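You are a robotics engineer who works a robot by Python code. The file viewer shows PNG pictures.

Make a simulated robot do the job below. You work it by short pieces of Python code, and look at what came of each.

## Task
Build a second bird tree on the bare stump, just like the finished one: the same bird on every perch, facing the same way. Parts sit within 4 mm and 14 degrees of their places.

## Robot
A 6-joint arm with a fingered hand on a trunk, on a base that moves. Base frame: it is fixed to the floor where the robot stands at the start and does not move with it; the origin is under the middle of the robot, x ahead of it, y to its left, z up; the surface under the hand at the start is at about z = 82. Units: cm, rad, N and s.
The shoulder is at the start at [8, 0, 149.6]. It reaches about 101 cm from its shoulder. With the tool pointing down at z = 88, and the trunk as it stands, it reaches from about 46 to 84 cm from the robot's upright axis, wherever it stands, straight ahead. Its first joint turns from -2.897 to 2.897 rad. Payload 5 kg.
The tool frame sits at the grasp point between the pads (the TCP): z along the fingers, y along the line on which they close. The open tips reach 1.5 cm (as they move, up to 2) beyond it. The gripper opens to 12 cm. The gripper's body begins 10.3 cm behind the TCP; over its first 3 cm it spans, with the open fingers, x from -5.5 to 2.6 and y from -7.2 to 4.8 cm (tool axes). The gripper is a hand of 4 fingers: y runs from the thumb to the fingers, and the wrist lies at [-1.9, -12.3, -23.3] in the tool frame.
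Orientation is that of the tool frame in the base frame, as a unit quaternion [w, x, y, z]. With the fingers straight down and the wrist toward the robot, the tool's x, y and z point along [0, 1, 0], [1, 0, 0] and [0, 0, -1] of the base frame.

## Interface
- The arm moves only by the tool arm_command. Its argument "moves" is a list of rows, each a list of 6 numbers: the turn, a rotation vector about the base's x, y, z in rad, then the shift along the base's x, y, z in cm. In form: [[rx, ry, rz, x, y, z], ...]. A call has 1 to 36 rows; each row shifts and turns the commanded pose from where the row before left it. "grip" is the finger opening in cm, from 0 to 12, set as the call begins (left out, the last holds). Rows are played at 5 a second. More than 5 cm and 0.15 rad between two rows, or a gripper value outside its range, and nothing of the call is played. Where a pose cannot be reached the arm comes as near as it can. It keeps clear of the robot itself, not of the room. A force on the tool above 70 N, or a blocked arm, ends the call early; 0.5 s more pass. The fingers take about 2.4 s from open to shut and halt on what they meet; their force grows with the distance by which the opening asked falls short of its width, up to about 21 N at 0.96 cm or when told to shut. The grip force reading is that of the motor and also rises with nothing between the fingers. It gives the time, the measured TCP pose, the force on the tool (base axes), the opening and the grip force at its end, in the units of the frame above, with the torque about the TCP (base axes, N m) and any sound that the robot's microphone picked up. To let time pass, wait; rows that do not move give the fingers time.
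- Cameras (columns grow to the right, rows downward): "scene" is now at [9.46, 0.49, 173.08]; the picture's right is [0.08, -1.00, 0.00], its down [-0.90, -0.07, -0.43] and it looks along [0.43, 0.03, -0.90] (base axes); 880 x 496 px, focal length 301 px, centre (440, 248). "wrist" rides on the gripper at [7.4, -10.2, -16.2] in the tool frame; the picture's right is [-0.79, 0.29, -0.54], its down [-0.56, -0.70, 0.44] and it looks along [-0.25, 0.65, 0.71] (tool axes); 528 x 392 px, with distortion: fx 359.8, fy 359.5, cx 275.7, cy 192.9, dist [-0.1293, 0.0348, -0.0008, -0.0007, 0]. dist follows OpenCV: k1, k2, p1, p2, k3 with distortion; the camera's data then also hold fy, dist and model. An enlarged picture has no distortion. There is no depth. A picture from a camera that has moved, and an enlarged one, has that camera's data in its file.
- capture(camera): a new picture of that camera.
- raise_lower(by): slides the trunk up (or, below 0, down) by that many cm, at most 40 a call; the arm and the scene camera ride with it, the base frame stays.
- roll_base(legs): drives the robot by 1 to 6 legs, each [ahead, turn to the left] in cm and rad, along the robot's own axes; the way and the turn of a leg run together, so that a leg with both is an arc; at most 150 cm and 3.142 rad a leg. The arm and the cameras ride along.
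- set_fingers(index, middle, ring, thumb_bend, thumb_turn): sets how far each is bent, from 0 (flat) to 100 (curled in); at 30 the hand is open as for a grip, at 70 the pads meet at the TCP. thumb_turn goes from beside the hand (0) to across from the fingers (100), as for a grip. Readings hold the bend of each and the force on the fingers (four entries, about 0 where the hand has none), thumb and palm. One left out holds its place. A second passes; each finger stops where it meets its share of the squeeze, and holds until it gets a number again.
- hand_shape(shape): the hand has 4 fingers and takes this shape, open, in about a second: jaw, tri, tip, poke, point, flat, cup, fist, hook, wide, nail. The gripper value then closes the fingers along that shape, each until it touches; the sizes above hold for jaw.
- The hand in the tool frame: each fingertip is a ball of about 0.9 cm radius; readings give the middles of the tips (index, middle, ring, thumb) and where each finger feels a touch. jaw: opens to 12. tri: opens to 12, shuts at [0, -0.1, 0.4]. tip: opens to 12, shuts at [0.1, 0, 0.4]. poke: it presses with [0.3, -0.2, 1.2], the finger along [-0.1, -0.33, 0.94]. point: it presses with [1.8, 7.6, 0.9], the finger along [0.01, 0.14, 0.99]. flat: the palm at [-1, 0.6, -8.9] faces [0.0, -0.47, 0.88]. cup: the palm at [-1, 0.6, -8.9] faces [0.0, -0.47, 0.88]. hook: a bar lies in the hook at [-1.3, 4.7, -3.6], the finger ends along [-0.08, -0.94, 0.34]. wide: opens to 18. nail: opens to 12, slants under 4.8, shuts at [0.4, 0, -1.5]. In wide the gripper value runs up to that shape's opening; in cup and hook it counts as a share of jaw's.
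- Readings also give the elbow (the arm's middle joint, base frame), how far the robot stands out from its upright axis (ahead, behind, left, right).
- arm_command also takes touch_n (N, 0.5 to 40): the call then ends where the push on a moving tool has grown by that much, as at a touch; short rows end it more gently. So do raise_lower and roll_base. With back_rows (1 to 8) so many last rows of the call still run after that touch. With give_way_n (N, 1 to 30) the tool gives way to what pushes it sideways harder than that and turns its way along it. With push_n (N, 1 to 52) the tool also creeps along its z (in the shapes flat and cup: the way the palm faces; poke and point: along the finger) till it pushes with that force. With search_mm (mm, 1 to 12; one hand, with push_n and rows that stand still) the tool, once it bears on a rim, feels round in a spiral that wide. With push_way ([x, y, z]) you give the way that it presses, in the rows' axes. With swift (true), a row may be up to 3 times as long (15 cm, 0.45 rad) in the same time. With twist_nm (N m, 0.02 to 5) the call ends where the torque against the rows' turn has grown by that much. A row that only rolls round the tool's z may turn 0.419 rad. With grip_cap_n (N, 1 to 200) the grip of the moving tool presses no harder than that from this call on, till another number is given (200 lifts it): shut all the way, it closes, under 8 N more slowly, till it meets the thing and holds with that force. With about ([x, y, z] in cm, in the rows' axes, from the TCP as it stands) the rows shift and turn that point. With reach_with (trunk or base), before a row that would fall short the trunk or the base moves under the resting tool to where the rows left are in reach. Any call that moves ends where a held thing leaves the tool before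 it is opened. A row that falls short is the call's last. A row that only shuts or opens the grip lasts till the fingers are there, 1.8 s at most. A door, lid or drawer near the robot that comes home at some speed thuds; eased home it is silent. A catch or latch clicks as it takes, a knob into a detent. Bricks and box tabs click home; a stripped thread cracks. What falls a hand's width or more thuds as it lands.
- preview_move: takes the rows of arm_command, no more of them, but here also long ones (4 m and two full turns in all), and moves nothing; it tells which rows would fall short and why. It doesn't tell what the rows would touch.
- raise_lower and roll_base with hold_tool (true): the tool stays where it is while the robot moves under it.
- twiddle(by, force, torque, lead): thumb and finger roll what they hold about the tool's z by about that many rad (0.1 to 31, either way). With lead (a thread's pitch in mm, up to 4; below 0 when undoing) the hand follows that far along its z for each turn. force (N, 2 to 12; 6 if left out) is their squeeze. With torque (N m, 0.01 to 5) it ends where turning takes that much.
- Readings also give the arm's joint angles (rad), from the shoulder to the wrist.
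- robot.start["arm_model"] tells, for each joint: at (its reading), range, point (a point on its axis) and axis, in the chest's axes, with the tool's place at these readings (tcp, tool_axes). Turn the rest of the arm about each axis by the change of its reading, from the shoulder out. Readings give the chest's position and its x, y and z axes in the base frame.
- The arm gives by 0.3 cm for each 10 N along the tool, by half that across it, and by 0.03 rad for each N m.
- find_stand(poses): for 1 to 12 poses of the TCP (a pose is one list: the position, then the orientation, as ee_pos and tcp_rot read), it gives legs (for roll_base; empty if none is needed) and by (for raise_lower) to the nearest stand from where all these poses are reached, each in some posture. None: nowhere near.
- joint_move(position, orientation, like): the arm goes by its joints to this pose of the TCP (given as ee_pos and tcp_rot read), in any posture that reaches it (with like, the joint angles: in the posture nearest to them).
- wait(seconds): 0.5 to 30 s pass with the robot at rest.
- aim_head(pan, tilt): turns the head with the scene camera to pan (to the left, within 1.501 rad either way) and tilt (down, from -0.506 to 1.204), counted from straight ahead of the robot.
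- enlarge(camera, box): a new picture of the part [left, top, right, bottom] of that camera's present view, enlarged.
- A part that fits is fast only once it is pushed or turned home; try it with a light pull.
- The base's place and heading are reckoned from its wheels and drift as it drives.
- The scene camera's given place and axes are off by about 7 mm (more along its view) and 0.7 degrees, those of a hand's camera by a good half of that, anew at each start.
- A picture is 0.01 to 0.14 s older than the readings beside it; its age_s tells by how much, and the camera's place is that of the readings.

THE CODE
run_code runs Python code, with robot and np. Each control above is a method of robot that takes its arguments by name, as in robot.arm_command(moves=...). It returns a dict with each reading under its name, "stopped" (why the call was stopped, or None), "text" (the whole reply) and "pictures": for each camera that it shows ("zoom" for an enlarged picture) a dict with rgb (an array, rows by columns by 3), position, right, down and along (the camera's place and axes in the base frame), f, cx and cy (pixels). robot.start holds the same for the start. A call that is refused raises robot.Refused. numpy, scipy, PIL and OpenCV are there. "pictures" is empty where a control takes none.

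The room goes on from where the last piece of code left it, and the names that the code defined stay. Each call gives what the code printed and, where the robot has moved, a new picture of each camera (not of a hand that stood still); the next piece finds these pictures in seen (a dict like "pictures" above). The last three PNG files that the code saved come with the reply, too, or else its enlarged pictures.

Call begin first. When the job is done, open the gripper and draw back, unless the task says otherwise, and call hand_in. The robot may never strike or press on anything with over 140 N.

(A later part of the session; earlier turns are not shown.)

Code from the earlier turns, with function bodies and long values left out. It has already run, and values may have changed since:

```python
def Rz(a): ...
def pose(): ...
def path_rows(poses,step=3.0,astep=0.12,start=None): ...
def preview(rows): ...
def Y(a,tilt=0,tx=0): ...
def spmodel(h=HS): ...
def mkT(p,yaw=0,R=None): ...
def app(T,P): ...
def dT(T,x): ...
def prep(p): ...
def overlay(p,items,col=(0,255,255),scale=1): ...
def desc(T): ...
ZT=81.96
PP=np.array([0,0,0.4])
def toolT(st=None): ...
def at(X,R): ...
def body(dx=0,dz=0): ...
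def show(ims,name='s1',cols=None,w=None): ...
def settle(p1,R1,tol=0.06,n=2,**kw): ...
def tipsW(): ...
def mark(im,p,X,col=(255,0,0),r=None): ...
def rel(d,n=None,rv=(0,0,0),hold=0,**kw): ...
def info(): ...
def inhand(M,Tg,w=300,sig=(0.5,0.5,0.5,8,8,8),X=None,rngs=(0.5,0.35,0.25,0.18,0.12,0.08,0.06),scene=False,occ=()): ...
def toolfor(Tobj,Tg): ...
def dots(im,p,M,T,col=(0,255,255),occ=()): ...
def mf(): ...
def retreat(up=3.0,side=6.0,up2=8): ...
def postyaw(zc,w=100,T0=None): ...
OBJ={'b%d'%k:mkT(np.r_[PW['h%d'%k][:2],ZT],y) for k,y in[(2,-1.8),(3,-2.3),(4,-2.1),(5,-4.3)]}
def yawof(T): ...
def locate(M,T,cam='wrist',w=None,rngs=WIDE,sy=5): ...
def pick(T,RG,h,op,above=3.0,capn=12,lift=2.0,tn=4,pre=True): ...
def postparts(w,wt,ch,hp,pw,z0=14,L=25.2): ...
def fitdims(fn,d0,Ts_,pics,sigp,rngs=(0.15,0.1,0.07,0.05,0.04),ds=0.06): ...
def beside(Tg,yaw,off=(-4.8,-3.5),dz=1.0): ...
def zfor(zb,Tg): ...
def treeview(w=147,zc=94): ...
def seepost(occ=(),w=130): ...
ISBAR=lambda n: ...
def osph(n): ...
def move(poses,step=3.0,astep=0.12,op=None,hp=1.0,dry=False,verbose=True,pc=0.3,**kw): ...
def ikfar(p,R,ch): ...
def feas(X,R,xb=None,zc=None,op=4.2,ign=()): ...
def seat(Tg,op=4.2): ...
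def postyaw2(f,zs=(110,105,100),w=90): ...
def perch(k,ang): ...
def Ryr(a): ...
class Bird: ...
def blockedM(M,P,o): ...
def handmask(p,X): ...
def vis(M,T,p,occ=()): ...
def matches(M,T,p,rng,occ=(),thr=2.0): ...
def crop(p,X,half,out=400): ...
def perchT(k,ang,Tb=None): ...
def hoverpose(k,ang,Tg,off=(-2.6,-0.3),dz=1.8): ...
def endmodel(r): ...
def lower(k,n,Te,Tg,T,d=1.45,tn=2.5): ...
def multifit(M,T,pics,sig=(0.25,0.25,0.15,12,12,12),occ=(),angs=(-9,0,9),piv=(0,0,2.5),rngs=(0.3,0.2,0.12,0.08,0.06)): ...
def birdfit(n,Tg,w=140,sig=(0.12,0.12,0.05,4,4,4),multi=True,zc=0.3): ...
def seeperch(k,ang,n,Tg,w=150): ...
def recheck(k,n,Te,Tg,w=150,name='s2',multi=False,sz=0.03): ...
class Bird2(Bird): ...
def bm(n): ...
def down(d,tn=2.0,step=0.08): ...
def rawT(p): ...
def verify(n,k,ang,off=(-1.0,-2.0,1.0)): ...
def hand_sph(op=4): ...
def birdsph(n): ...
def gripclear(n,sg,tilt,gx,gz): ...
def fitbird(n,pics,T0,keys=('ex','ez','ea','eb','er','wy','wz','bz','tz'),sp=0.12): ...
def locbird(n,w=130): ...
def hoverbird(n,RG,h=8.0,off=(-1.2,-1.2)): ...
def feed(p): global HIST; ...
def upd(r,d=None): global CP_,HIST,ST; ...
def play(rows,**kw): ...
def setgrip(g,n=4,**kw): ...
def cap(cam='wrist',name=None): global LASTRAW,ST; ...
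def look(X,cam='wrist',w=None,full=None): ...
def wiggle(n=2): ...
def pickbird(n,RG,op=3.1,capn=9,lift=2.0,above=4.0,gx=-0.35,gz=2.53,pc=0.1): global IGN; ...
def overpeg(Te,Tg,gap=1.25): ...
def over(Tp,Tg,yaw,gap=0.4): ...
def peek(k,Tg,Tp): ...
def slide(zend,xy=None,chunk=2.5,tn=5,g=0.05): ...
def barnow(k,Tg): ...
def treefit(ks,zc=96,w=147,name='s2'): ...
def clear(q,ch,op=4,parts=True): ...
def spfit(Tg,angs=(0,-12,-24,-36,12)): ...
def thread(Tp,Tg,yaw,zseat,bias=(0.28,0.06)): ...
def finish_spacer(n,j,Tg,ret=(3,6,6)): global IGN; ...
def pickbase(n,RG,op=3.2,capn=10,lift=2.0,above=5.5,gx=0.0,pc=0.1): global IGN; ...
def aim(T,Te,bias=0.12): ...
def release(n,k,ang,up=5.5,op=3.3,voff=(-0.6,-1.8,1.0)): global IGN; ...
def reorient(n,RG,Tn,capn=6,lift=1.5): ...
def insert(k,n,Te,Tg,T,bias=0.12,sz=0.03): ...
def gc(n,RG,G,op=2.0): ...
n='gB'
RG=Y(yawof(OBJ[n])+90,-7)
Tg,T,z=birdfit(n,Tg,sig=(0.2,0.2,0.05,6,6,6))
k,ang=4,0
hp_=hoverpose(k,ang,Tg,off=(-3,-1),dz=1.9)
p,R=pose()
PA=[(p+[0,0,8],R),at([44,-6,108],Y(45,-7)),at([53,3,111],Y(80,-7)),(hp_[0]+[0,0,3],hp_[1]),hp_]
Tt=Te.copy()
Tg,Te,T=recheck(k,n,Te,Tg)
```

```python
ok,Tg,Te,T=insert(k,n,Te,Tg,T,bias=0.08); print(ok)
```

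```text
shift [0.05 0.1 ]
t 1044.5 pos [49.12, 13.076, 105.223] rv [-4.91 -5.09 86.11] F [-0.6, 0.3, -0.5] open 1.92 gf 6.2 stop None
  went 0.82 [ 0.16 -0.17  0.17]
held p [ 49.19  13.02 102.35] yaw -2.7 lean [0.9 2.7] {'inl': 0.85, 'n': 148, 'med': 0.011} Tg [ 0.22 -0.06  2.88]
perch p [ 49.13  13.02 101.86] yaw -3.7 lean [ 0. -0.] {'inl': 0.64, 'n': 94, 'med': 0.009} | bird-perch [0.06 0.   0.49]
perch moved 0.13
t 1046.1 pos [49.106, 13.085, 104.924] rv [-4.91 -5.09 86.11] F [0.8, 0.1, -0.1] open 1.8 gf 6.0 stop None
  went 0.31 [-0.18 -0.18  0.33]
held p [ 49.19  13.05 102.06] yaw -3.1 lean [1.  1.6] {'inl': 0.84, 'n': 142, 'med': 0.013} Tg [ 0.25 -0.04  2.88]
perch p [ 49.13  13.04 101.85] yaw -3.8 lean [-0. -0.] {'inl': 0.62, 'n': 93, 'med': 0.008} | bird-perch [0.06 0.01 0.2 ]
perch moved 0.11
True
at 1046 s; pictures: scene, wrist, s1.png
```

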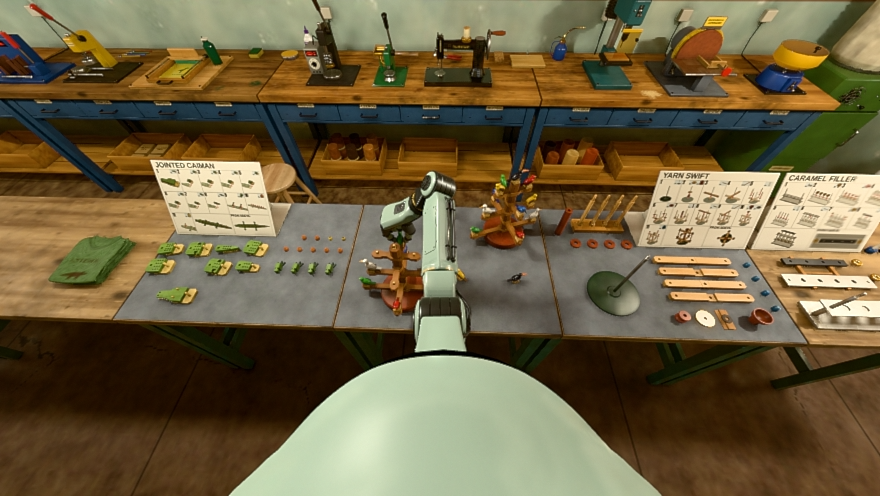

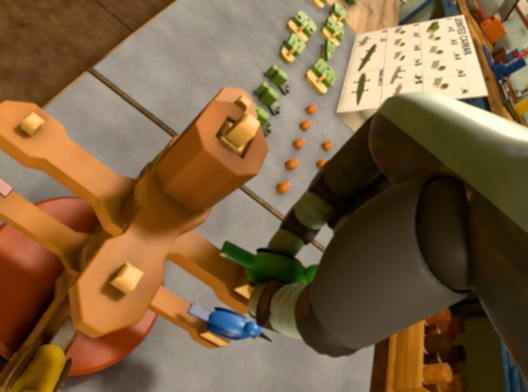

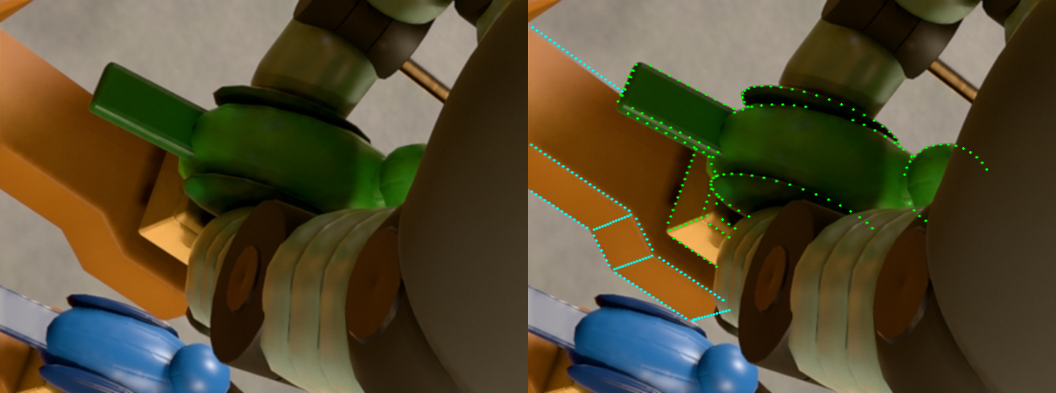

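```python
rel([0,0.06,0],1); r=down(0.1,tn=1.8); release(n,k,ang,up=5.5,voff=(-2.0,-1.0,0.5))
```

```text
t 1047.4 pos [49.126, 13.138, 104.86] rv [-4.91 -5.09 86.11] F [-0.3, -0.4, 0.5] open 1.86 gf 6.2 stop None
  went 0.11 [-0.09 -0.22  0.21]
perch p [ 49.26  13.09 101.88] yaw -3.6 lean [0. 0.] {'inl': 0.64, 'n': 135, 'med': 0.01}
bird  p [ 49.21  13.09 101.88] yaw -5.4 lean [ 0.1 -0.3] {'inl': 0.84, 'n': 191, 'med': 0.012} | bird-perch [-0.05  0.   -0.  ]
at 1053 s; pictures: scene, wrist, s2.png
```

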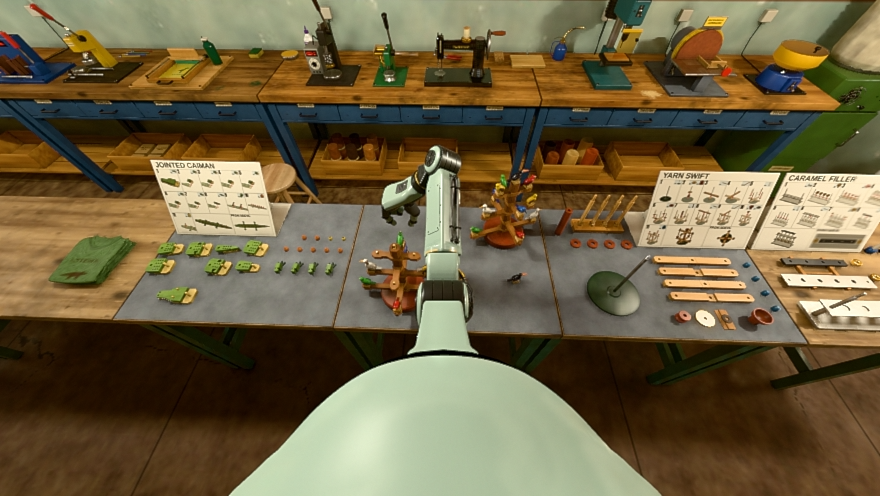

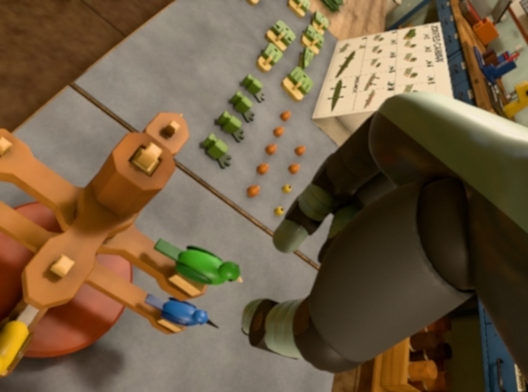

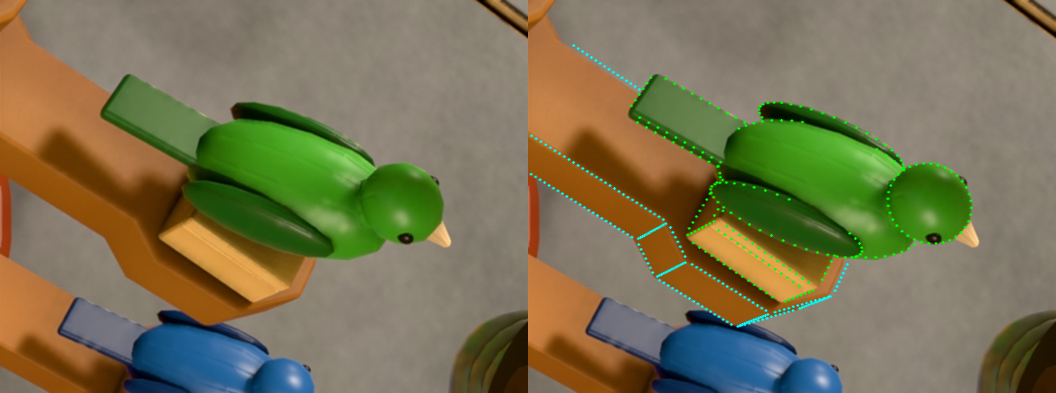

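```python
for n in ('bB','rB'):
  G=app(OBJ[n],np.array([-.1,0,2.5]))
  print(n,[(t,gc(n,Y(yawof(OBJ[n])+90,t),G)) for t in (-10,-5,0,5)])
  for xb,zc in (((-14,146),(-14,150),(-10,146),(-10,151),(-6,151),(-6,155)) if n=='bB' else ((-5,144),(-5,147),(-3,146),(-3,149))):
    print('  ',xb,zc,[feas(G,Y(yawof(OBJ[n])+90,t),xb,zc,op=3.1,ign=(n,)) for t in (-8,0)],'| hov',feas(hoverbird(n,Y(yawof(OBJ[n])+90,-4),8.5)[0],Y(yawof(OBJ[n])+90,-4),xb,zc,op=3.1,ign=(n,)))
```

```text
bB [(-10, 'curl 0.95'), (-5, 'curl 0.82'), (0, 'curl 0.70'), (5, 'curl 0.60')]
   -14 146 ['mg 0.59 j2 0.75 @b5 0.7', 'mg 0.67 j2 0.70 @b5 2.2'] | hov mg 0.95 j2 0.62 
   -14 150 ['no', 'mg 0.28 j2 0.83 '] | hov mg 0.87 j2 0.64 
   -10 146 ['mg 0.91 j2 0.57 @b5 -0.7 @yB 1.7', 'mg 0.96 j2 0.54 @b5 1.4 @yB 2.1'] | hov mg 0.87 j2 0.50 @b5 2.6
   -10 151 ['mg 0.66 j2 0.63 @b5 1.2', 'mg 0.72 j2 0.59 @b5 2.7'] | hov mg 1.01 j2 0.50 
   -6 151 ['mg 0.94 j2 0.47 @b5 0.0 @yB 2.8', 'mg 0.98 j2 0.44 @b5 1.8'] | hov mg 0.94 j2 0.39 
   -6 155 ['mg 0.73 j2 0.52 @b5 1.7', 'mg 0.78 j2 0.49 '] | hov mg 1.06 j2 0.39 
rB [(-10, 'curl 0.65'), (-5, 'curl 0.52'), (0, 'curl 0.40'), (5, 'curl 0.30')]
   -5 144 ['mg 0.58 j2 0.78 @b5 2.6', 'mg 0.66 j2 0.74 '] | hov mg 0.93 j2 0.67 
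   -5 147 ['mg 0.24 j2 0.90 ', 'mg 0.44 j2 0.81 '] | hov mg 0.89 j2 0.67 
   -3 146 ['mg 0.67 j2 0.70 @b5 2.4', 'mg 0.73 j2 0.67 '] | hov mg 0.94 j2 0.60 
   -3 149 ['mg 0.44 j2 0.77 ', 'mg 0.54 j2 0.72 '] | hov mg 0.95 j2 0.61
at 1053 s; pictures: none, as the robot has not moved
```

```python
n='bB'
for xy in ((38,-17),(42,-17),(36,-20)):
  for hd in (0,-20,180,160):
    X=np.r_[xy,ZT]
    print(xy,hd,'down',feas(X+[0,0,2.5],Y(hd+90,0),-19.5,155.6,op=3.4,ign=(n,)),'| up',feas(X+[0,0,1.05],Y(hd-90,0),-19.5,155.6,op=3.4,ign=(n,)),'|| -10:',feas(X+[0,0,2.5],Y(hd+90,0),-10,151,op=3.4,ign=(n,)),'|',feas(X+[0,0,1.05],Y(hd-90,0),-10,151,op=3.4,ign=(n,)))
```

```text
(38, -17) 0 down no | up mg 0.67 j2 0.29  || -10: mg 0.14 j2 0.35  | mg 0.50 j2 0.01 
(38, -17) -20 down mg 0.58 j2 0.55  | up mg 0.52 j2 0.44  || -10: mg 0.26 j2 0.25  | mg 0.31 j2 0.12 
(38, -17) 180 down mg 0.63 j2 0.28  | up no || -10: mg 0.47 j2 0.01  | mg 0.18 j2 0.36 
(38, -17) 160 down mg 0.48 j2 0.42  | up mg 0.53 j2 0.59  || -10: mg 0.27 j2 0.12  | mg 0.30 j2 0.25 
(42, -17) 0 down no | up mg 0.72 j2 0.42  || -10: mg 0.21 j2 0.45  | mg 0.51 j2 0.11 
(42, -17) -20 down no | up mg 0.45 j2 0.63  || -10: mg 0.32 j2 0.34  | mg 0.33 j2 0.23 
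(42, -17) 180 down mg 0.67 j2 0.40  | up no || -10: mg 0.48 j2 0.11  | mg 0.25 j2 0.46 
(42, -17) 160 down mg 0.57 j2 0.58  | up no || -10: mg 0.29 j2 0.22  | mg 0.36 j2 0.35 
(36, -20) 0 down no | up mg 0.69 j2 0.24  || -10: mg 0.10 j2 0.35  | mg 0.55 j2 -0.03 
(36, -20) -20 down mg 0.55 j2 0.55  | up mg 0.53 j2 0.38  || -10: mg 0.22 j2 0.26  | mg 0.34 j2 0.08 
(36, -20) 180 down mg 0.65 j2 0.23  | up no || -10: mg 0.52 j2 -0.03  | mg 0.14 j2 0.36 
(36, -20) 160 down mg 0.49 j2 0.36  | up mg 0.53 j2 0.59  || -10: mg 0.31 j2 0.08  | mg 0.26 j2 0.26
at 1053 s; pictures: none, as the robot has not moved
```

```python
RG=Y(yawof(OBJ[n])+90,1); p,R=pose()
move([(p+[3,-3,3],R),at([56,0,113],Y(45,-3)),at([55,-3,110],RG)]); body(dx=10); body(dz=-4.3)
a=hoverbird(n,RG,8.5); move([(a[0]+[0,0,5],a[1]),a],step=2.5); setgrip(3.1,3); wiggle(1); locbird(n)
```

```text
t 1056.9 pos [54.97, -3.0, 110.29] rv [  1.3   -0.16 -14.13] F [-0.2, -0.9, 0.5] open 3.47 gf 0.1 stop None
t 1058.7 pos [65.12, -2.83, 110.41] rv [  1.22  -0.24 -13.81] F [-0.5, 0.6, 0.0] open 3.47 gf 0.0 stop None
  base [-9.76, -0.07, 0.004] [-9.94, -0.05, 156.0]
t 1059.9 pos [65.15, -2.86, 106.07] rv [  1.22  -0.24 -13.81] F [-0.2, -0.7, 0.6] open 3.47 gf 0.0 stop None
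  base [-9.77, -0.07, 0.004] [-9.91, -0.04, 151.63]
t 1061.8 pos [67.19, -2.26, 90.86] rv [  1.22  -0.08 -13.81] F [0.6, 0.1, -0.4] open 3.47 gf 0.1 stop None
{'ex': 1.08, 'ez': 4.09, 'ea': 0.72, 'eb': 0.62, 'er': 0.67, 'wy': 0.87, 'wz': 2.54, 'bz': 2.53, 'tz': 1.5}
bB p [68.55 -1.36 81.96] yaw -103.3 lean [0. 0.] {'inl': 0.89, 'n': 200, 'med': 0.008}
at 1064 s; pictures: scene, wrist, s1.png
```

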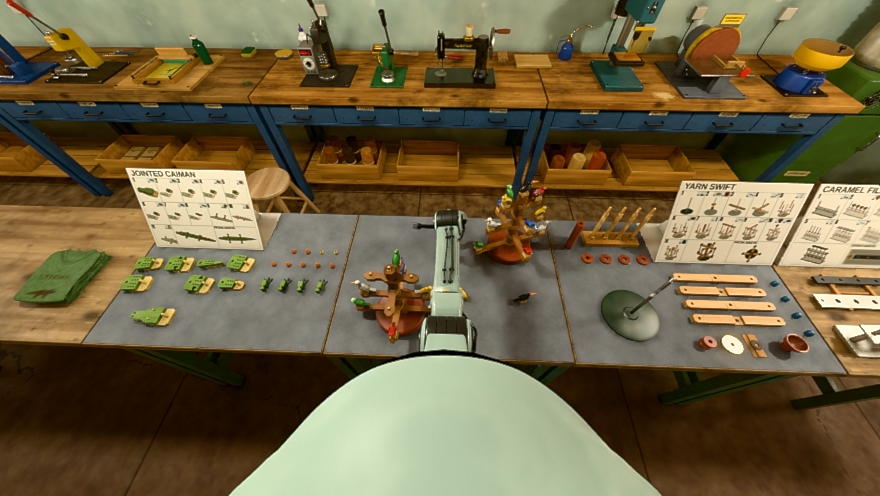

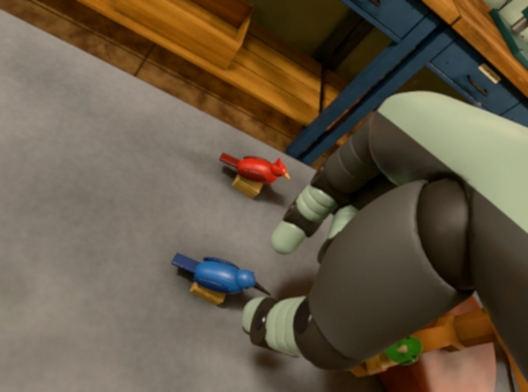

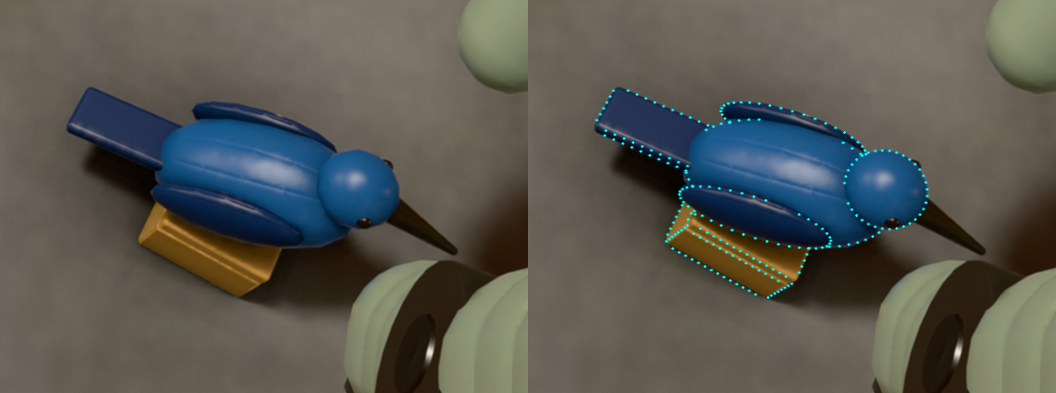

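```python
RG=Y(yawof(OBJ[n])+90,0)
Tg=pickbird(n,RG,gx=-0.1,gz=2.5,capn=6); cap()
Tg,T,z=birdfit(n,Tg,sig=(0.2,0.2,0.05,6,6,6)); show([z['rgb'],overlay(z,[(bm(n),T)])],'s1')
```

```text
t 1068.3 pos [68.599, -1.242, 84.86] rv [ -0.27  -0.16 -12.83] F [0.4, -0.1, -0.7] open 2.97 gf 0.1 stop None
   err [ 0.03  0.02 -0.  ]
t 1070.5 pos [68.592, -1.231, 84.858] rv [ -0.31  -0.15 -12.91] F [-0.1, 0.9, 1.9] open 1.41 gf 5.8 stop None
  tips [[0.26, 1.36, 0.52], [-0.02, -1.99, 0.26]] ff [5.7, 0.0, 0.0, 0.0, 5.7, 0.1] {'touch': [[0.07, 0.72, 0.47], None, None, [-0.21, -1.21, 0.43]]}
t 1071.7 pos [68.559, -1.219, 86.865] rv [ -0.32  -0.16 -12.82] F [0.7, -0.7, -0.6] open 1.41 gf 6.0 stop None
  tips [[0.26, 1.36, 0.52], [-0.02, -1.99, 0.26]] ff [5.7, 0.1, 0.0, 0.0, 5.2, 0.1] {'touch': [[-0.03, 0.69, 0.49], None, None, [-0.18, -1.16, 0.43]]}
held p [68.43 -1.4  83.97] yaw -102.0 lean [-5.   1.2] {'inl': 0.83, 'n': 114, 'med': 0.011} Tg [-0.16 -0.07  2.89]
at 1072 s; pictures: scene, wrist, s1.png
```

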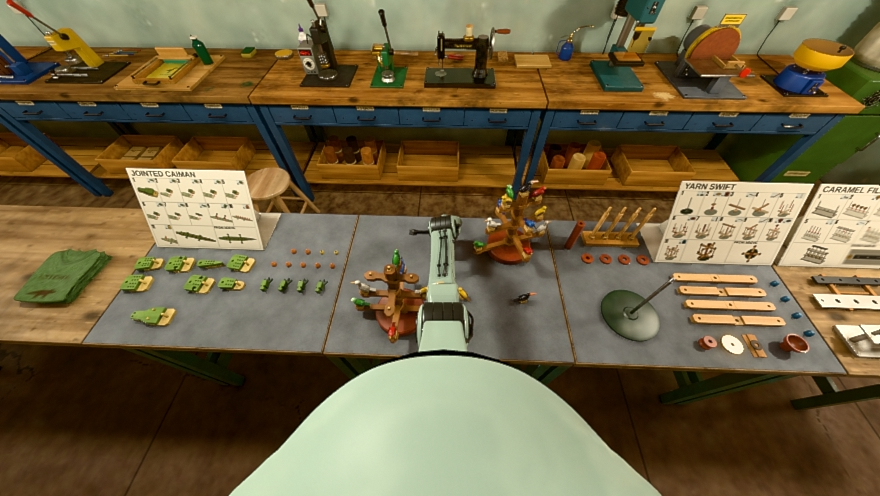

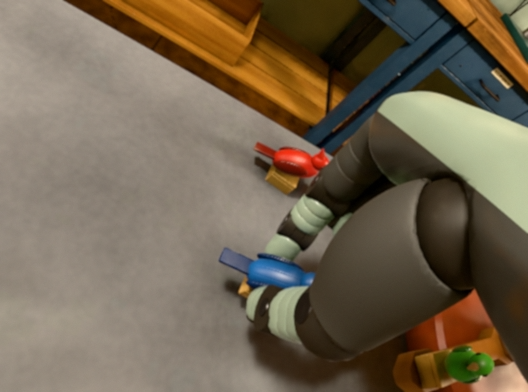

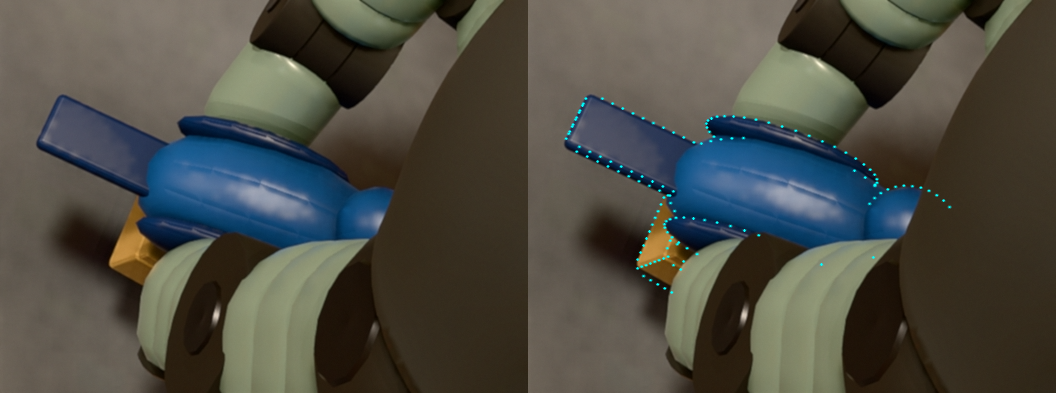

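```python
p,R=pose(); move([(p+[0,0,7],R),(p+[-12,-6,12],R)],step=2.5); body(dz=4.2); body(dx=-9.7)
Tn=mkT([37,-17,ZT],160); tp=toolfor(Tn,Tg)
move([at([41,-13,98],Y(-60,0)),(tp[0]+[0,0,6],tp[1]),(tp[0]+[0,0,1.5],tp[1])],step=2.5); rel([0,0,0],1); cap()
Tg,T,z=birdfit(n,Tg,sig=(0.2,0.2,0.08,6,6,6)); show([z['rgb'],overlay(z,[(bm(n),T)])],'s2')
```

```text
t 1074.0 pos [56.48, -7.35, 98.82] rv [ -0.24   0.08 -12.82] F [0.6, -0.2, -1.3] open 1.41 gf 6.0 stop None
t 1075.1 pos [56.5, -7.26, 103.04] rv [ -0.24   0.24 -12.82] F [-0.3, 0.1, 0.1] open 1.41 gf 5.9 stop None
  base [-9.77, -0.07, 0.004] [-9.77, -0.06, 155.87]
t 1076.7 pos [46.73, -7.35, 103.18] rv [ -0.32   0.   -12.82] F [-0.9, 0.4, 0.6] open 1.41 gf 5.6 stop None
  base [-19.22, -0.25, 0.001] [-19.58, -0.24, 155.9]
t 1080.5 pos [37.21, -17.27, 86.31] rv [   4.76    4.   -110.55] F [0.1, -0.3, -0.1] open 0.96 gf 5.8 stop None
held p [ 37.03 -16.97  83.46] yaw 166.2 lean [1.1 3.4] {'inl': 0.79, 'n': 103, 'med': 0.011} Tg [-0.25  0.02  2.9 ]
at 1081 s; pictures: scene, wrist, s2.png
```

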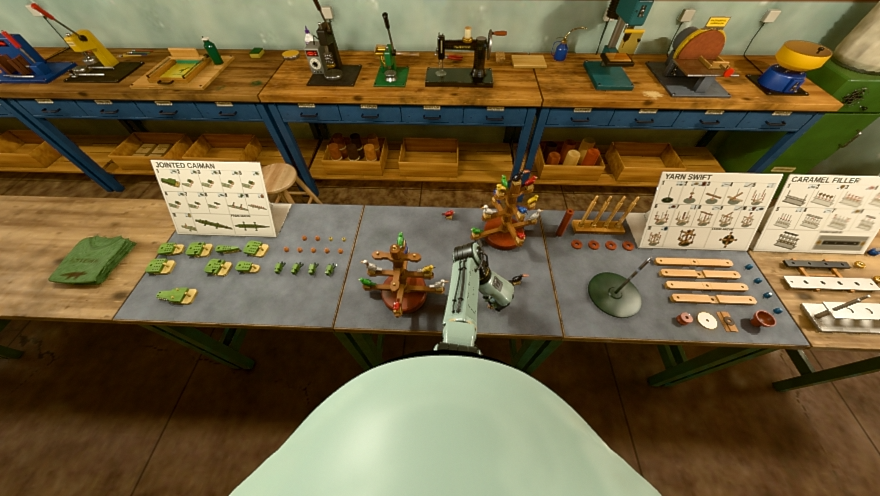

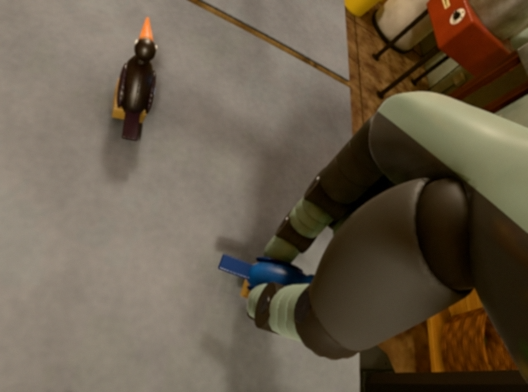

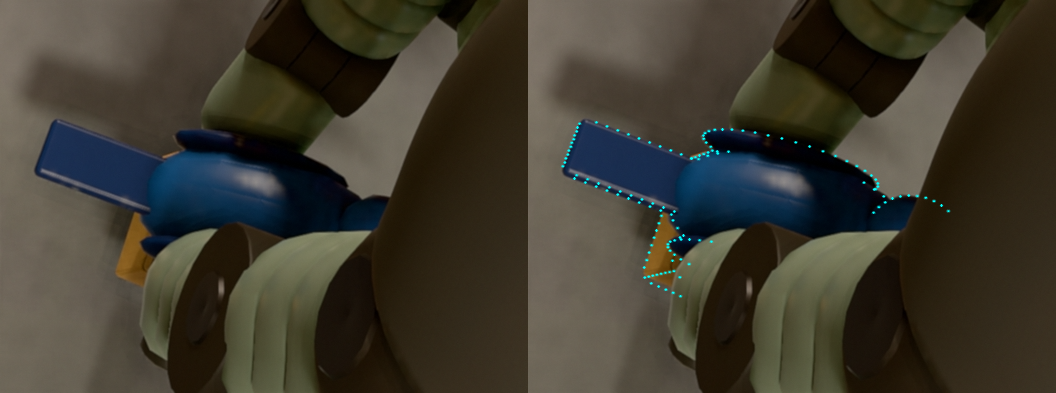

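```python
Tn=mkT([37,-17,ZT],165); tp=toolfor(Tn,Tg); move((tp[0]+[0,0,0.5],tp[1]),step=0.7,verbose=False); r=down(0.8,tn=1.8,step=0.12); T=toolT()@Tg; print(desc(T))
assert abs(T[2,3]-ZT)<0.35
OBJ[n]=mkT(np.r_[T[:2,3],ZT],yawof(T)); setgrip(3.4,6); p,R=pose(); move((p+[0,0,6],R),step=0.8,pc=-1,verbose=False); rel([0,0,0],1); locbird(n)
```

```text
t 1083.2 pos [37.11, -17.65, 84.94] rv [   8.31    6.21 -111.6 ] F [-0.1, 1.5, 0.2] open 0.96 gf 5.9 stop stopped in row 6: the force on the tool changed by as much as was asked; the commanded pose now lies on the row's line, as far along as the tool got
  went 0.38 [-0.1  1.5  0.2]
p [ 37.01 -17.15  82.07] yaw 165.0 lean [-0.1  0.2]
{'ex': 1.08, 'ez': 4.1, 'ea': 0.72, 'eb': 0.61, 'er': 0.67, 'wy': 0.85, 'wz': 2.54, 'bz': 2.54, 'tz': 1.48}
bB p [ 36.73 -17.15  81.96] yaw 166.1 lean [0. 0.] {'inl': 0.84, 'n': 163, 'med': 0.009}
at 1088 s; pictures: scene, wrist, s1.png
```

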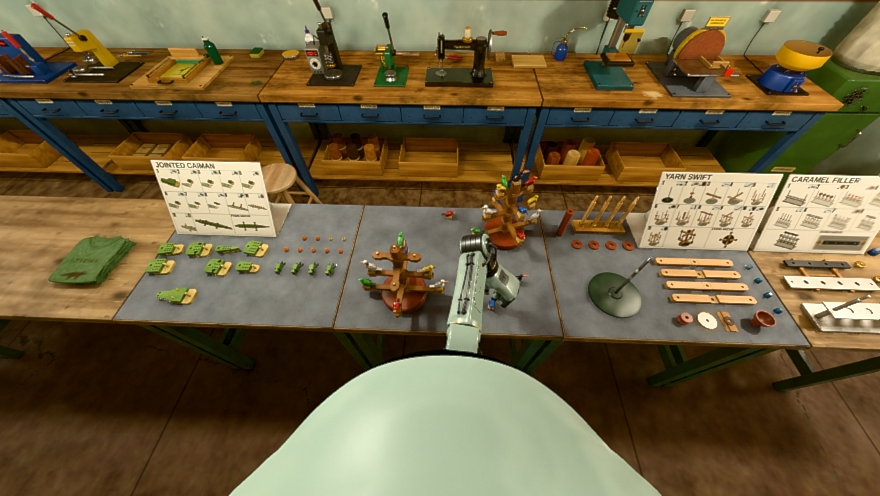

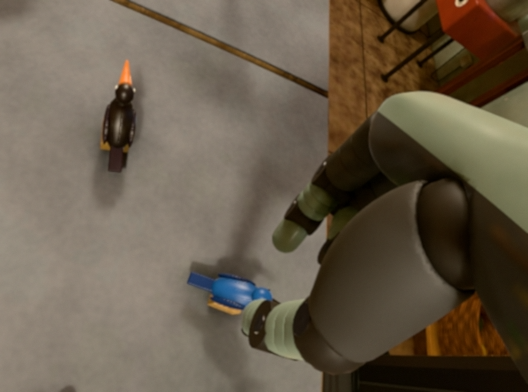

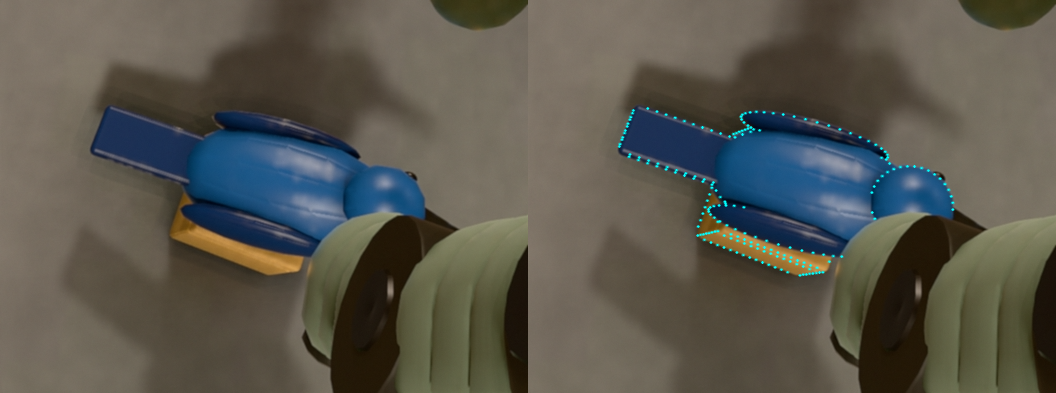

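```python
IGN=set(); RG=Y(yawof(OBJ[n])-90,-1); print(feas(OBJ[n][:3,3]+[0,0,1.05],RG,op=3.2,ign=(n,)),gc(n,RG,app(OBJ[n],np.array([0,0,1.05]))))
p,R=pose(); a=hoverbird(n,RG,8.5)
move([(p+[0,0,4],R),at([37,-17,96],Y(-50,0)),at([37,-17,96],Y(15,0)),(a[0]+[0,0,3],a[1]),a],step=2.5); wiggle(1); locbird(n)
```

```text
mg 0.54 j2 0.58  curl 0.63
t 1094.8 pos [37.653, -18.626, 90.835] rv [-0.52 -0.7  76.33] F [-0.1, -0.2, 0.0] open 3.47 gf 0.2 stop None
{'ex': 1.09, 'ez': 4.03, 'ea': 0.71, 'eb': 0.63, 'er': 0.68, 'wy': 0.85, 'wz': 2.52, 'bz': 2.5, 'tz': 1.46}
bB p [ 36.44 -17.23  81.96] yaw 165.8 lean [ 0. -0.] {'inl': 0.9, 'n': 232, 'med': 0.008}
at 1096 s; pictures: scene, wrist, s1.png
```

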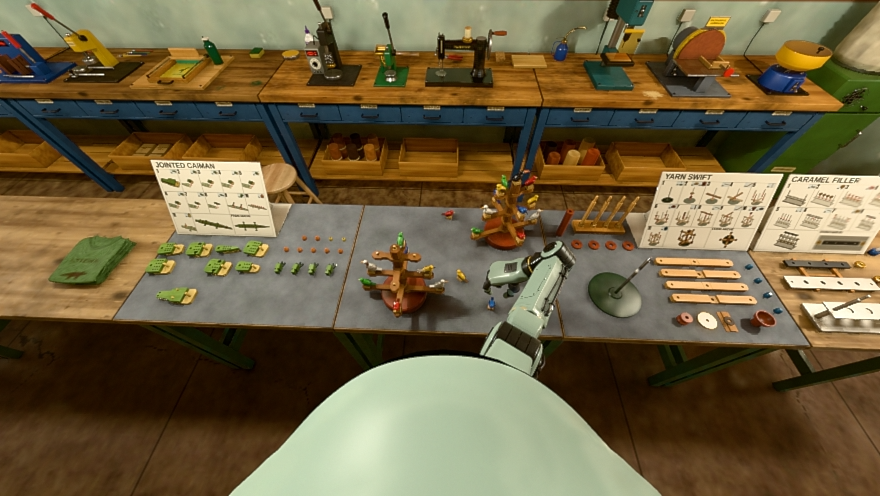

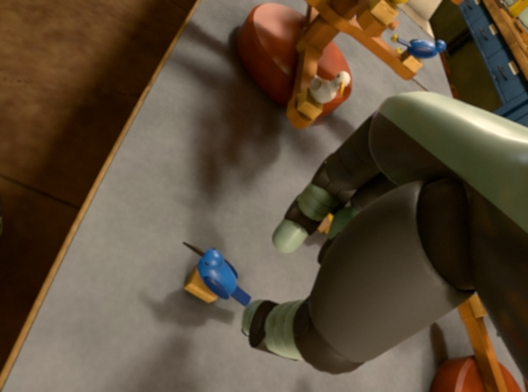

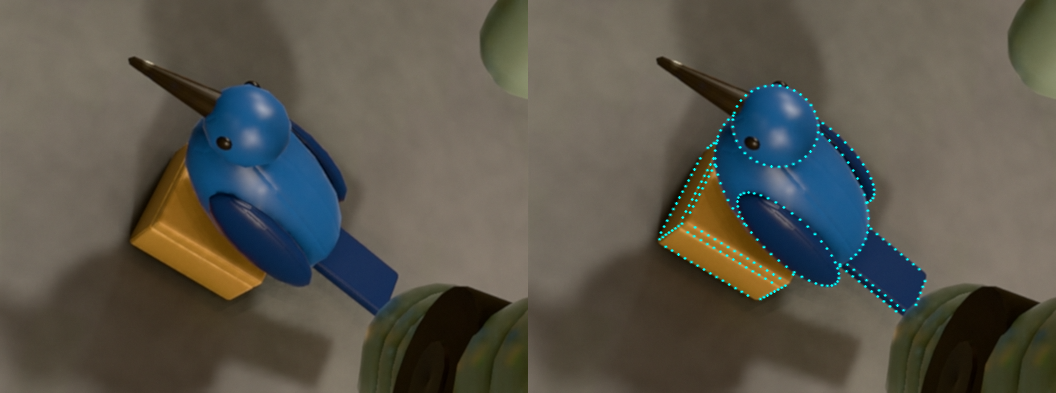

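```python
RG=Y(yawof(OBJ[n])-90,-1)
Tg=pickbase(n,RG); cap()
Tg,T,z=birdfit(n,Tg,sig=(0.2,0.2,0.05,6,6,6)); show([z['rgb'],overlay(z,[(bm(n),T)])],'s1')
k,ang=4,180
hp_=hoverpose(k,ang,Tg,off=(-0.5,-2.4),dz=1.8); p,R=pose()
PA=[(p+[0,0,6],R),at([32,-8,105.5],Y(80,-2)),(hp_[0]+[-2,-3,0.6],hp_[1]),hp_]
move(PA,dry=True); print(hp_[0])
```

```text
t 1102.2 pos [36.344, -17.273, 83.554] rv [-0.88 -0.33 75.74] F [0.0, 0.0, 0.4] open 3.3 gf 0.0 stop stopped in row 6: the force on the tool changed by as much as was asked; the commanded pose now lies on the row's line, as far along as the tool got
   err [-0.09 -0.04  0.15]
t 1105.0 pos [36.365, -17.275, 83.565] rv [-0.91 -0.35 75.7 ] F [1.5, 0.4, 1.5] open 1.63 gf 10.1 stop None
  tips [[0.22, 1.75, 0.46], [0.0, -1.63, 0.27]] ff [10.6, 0.1, 0.0, 0.0, 9.1, 0.0] {'touch': [[0.28, 1.07, 0.54], None, None, [0.02, -0.99, 0.31]]}
t 1106.2 pos [36.345, -17.268, 85.561] rv [-1.05 -0.35 75.75] F [0.5, -0.1, -0.1] open 1.63 gf 10.0 stop None
  tips [[0.22, 1.75, 0.46], [0.08, -1.74, 0.22]] ff [9.4, 0.1, 0.0, 0.1, 9.2, 0.0] {'touch': [[0.21, 1.04, 0.49], None, None, [0.15, -1.07, 0.3]]}
held p [ 36.33 -17.38  83.96] yaw 168.0 lean [0.3 1.4] {'inl': 0.86, 'n': 136, 'med': 0.01} Tg [ 0.   -0.11  1.62]
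PLAN False {'hand_post': 1.7, '@b4': 1.2, '@sC': 0.8, '@b5': 2.3} 0.0741 [ 0.02  0.26  0.    1.74  0.7  -1.86 -1.26] would fall short: row 8 (row 8: joint 5 at its end (1 is at the shoulder); short by 2.6 cm and 0.017 rad; another posture of the arm reaches the last pose; with reach_with the robot looks for a place 
[ 34.91  11.64 105.3 ]
at 1106 s; pictures: scene, wrist, s1.png
```

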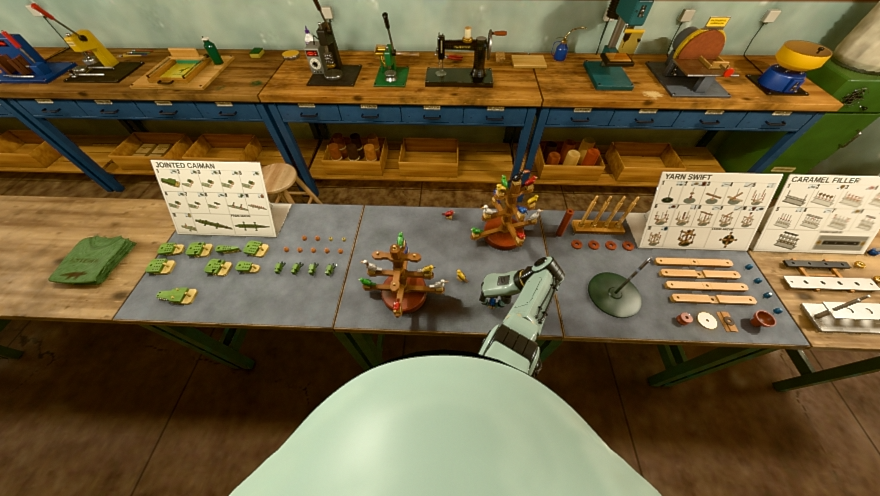

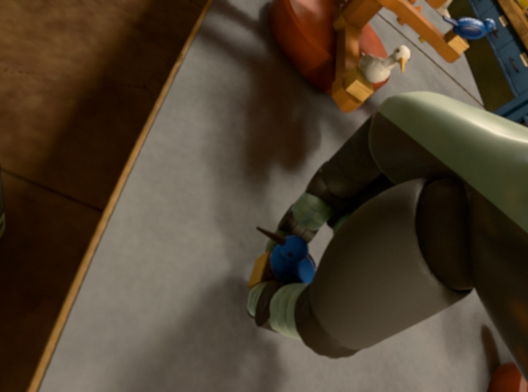

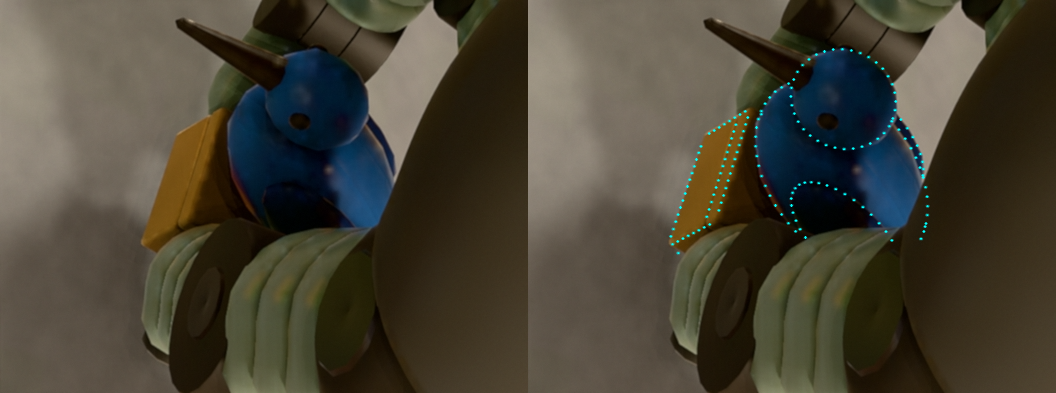

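```python
hp_=hoverpose(k,ang,Tg,off=(-0.2,-2.4),dz=1.7)
PA=[(p+[0,0,6],R),at([34,-6,97],Y(80,-3)),at([33.8,3,102],Y(84,-3)),(hp_[0]+[-0.6,-3.5,0.2],hp_[1]),hp_]
print([feas(q[0]+q[1]@PP,q[1],op=2) for q in PA]); okp=move(PA,dry=True)
if okp:
    move(PA[:4],step=2.5); move(PA[4],step=1,touch_n=4); wiggle(2); Tg,Te=seeperch(k,ang,n,Tg)
```

```text
['mg 0.31 j2 0.45 ', 'mg 0.18 j2 0.24 ', 'mg 0.12 j2 0.22 @b5 2.7', 'mg 0.09 j2 0.25 @sC 2.4', 'mg 0.15 j2 0.25 hand_post 2.0 @b4 1.1 @b5 2.4 @sC 1.1']
PLAN True {'hand_post': 2.0, '@b5': 2.2, '@sC': 1.1, '@b4': 1.1} 0.0 [ 0.02  0.25  0.    1.75  0.7  -1.86 -1.26] every row is in reach
t 1110.0 pos [34.12, 8.28, 105.37] rv [-0.18 -1.78 85.18] F [0.6, 0.5, -0.4] open 1.7 gf 10.5 stop None
t 1111.8 pos [34.662, 11.622, 105.192] rv [ 0.27 -1.33 84.72] F [0.5, 0.2, -0.8] open 1.7 gf 10.0 stop None
held p [ 34.65  11.57 103.64] yaw 177.2 lean [0.4 0.2] {'inl': 0.85, 'n': 135, 'med': 0.013} Tg [-0.   -0.05  1.62]
perch p [ 34.64  13.93 101.88] yaw 175.5 lean [ 0. -0.] {'inl': 0.76, 'n': 119, 'med': 0.015} vs p [ 34.63  13.99 101.88] yaw 177.3 lean [0. 0.]
   free p [ 34.81  14.18 101.42] yaw 175.4 lean [1.6 0.6] {'inl': 0.86, 'n': 138, 'med': 0.01}
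at 1114 s; pictures: scene, wrist, s1.png
```

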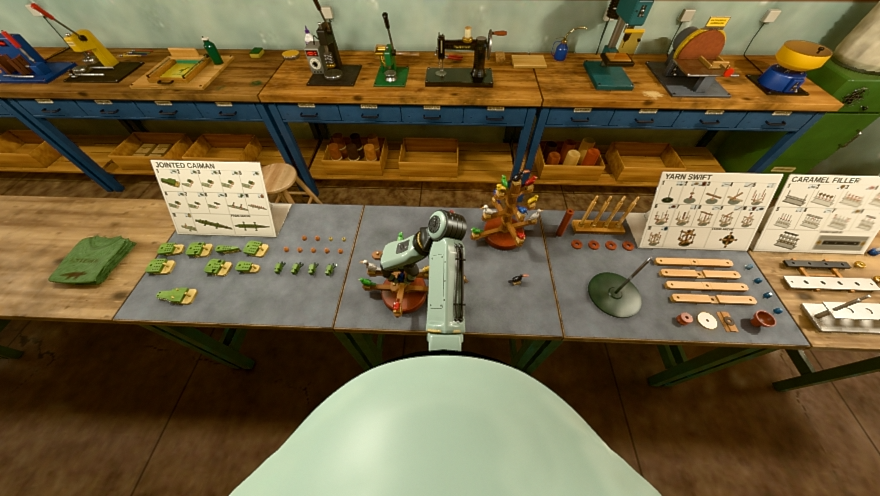

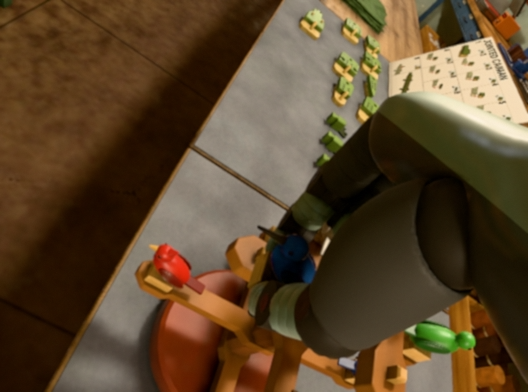

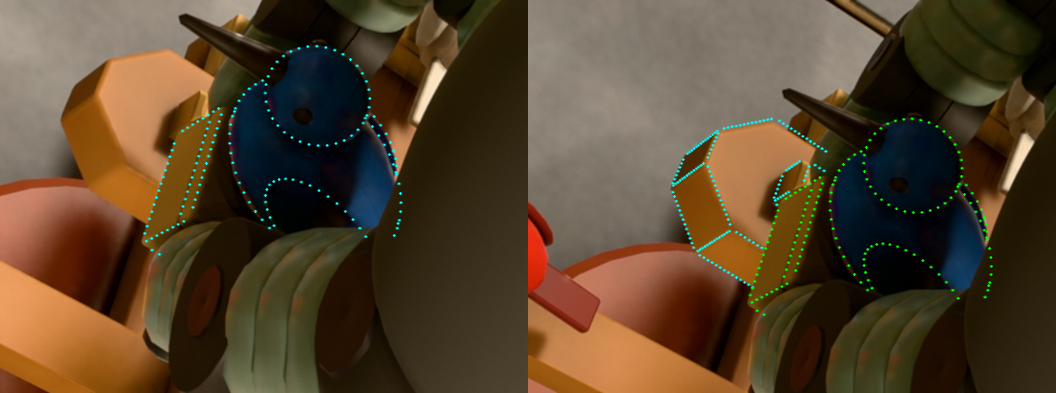

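```python
Tt=Te.copy(); Tt[:3,:3]=Rz(176.3)
tp=overpeg(Tt,Tg,gap=1.3); wiggle(1); Tg,Te,T=recheck(k,n,Te,Tg)
```

```text
held p [ 34.62  13.94 103.09] yaw 174.4 lean [-0.2  2. ] {'inl': 0.87, 'n': 137, 'med': 0.016} Tg [-0.   -0.11  1.63]
perch p [ 34.55  14.   101.87] yaw 175.4 lean [0. 0.] {'inl': 0.82, 'n': 117, 'med': 0.01} | bird-perch [ 0.07 -0.06  1.22]
at 1117 s; pictures: scene, wrist, s2.png
```

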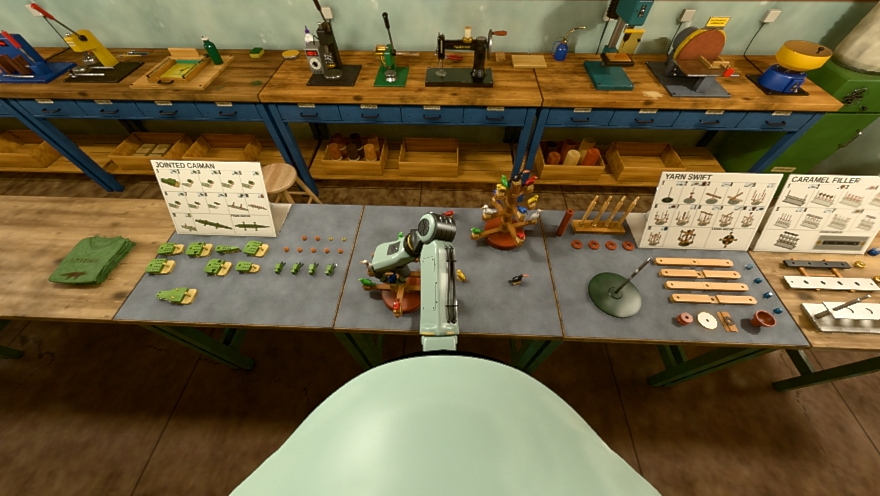

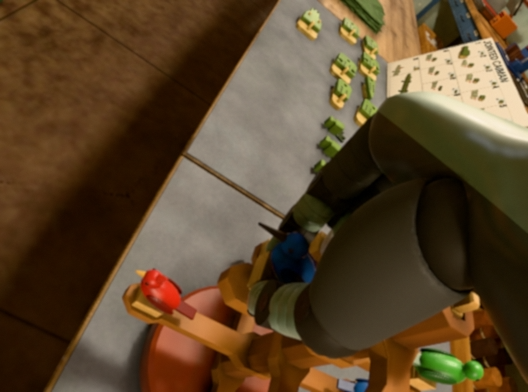

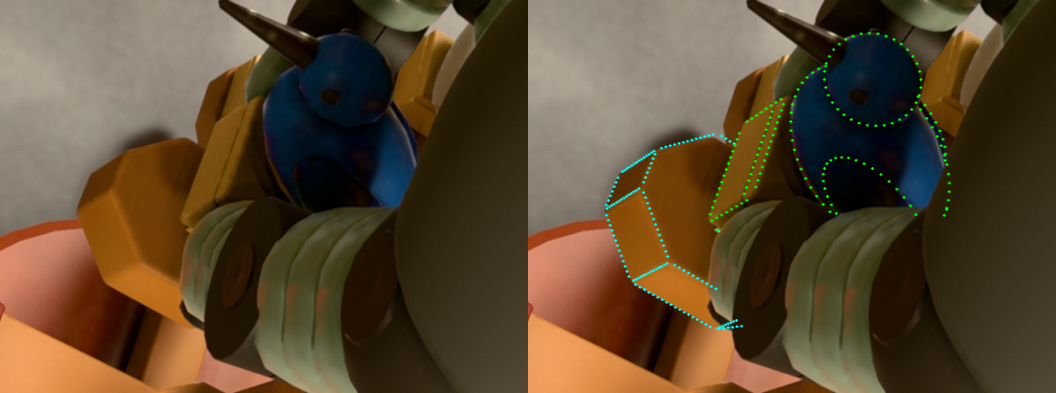

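```python
ok,Tg,Te,T=insert(k,n,Te,Tg,T,bias=0.06); print(ok)
p,R=pose(); print(preview(path_rows([(p+[0,0,5.5],R)],0.7,0.1)), feas(p+[0,0,5.5]+R@PP,R), feas(p+[0,0,4]+R@PP,R))
```

```text
shift [-0.1   0.03]
t 1119.6 pos [34.483, 14.027, 103.981] rv [-0.09 -1.86 84.26] F [-0.1, -0.2, 0.5] open 1.46 gf 9.9 stop None
  went 0.73 [ 0.1  -0.26  0.1 ]
held p [ 34.56  13.93 102.34] yaw 175.4 lean [-0.3  1.7] {'inl': 0.88, 'n': 136, 'med': 0.013} Tg [-0.06 -0.13  1.63]
perch p [ 34.57  13.94 101.87] yaw 175.2 lean [0. 0.] {'inl': 0.81, 'n': 92, 'med': 0.012} | bird-perch [-0.   -0.02  0.47]
perch moved 0.05
t 1121.0 pos [34.489, 14.03, 103.694] rv [-0.09 -1.86 84.26] F [0.6, -0.3, -0.5] open 1.46 gf 10.4 stop None
  went 0.28 [ 0.44 -0.12 -0.47]
held p [ 34.58  13.94 102.08] yaw 175.5 lean [-0.2  1.4] {'inl': 0.89, 'n': 136, 'med': 0.01} Tg [-0.06 -0.11  1.64]
perch p [ 34.57  13.92 101.87] yaw 175.1 lean [0. 0.] {'inl': 0.83, 'n': 90, 'med': 0.013} | bird-perch [0.01 0.01 0.21]
perch moved 0.07
True
every row is in reach mg 0.10 j2 0.28 hand_post 2.9 mg 0.13 j2 0.27 hand_post 2.5 @sC 2.2
at 1121 s; pictures: scene, wrist, s1.png
```

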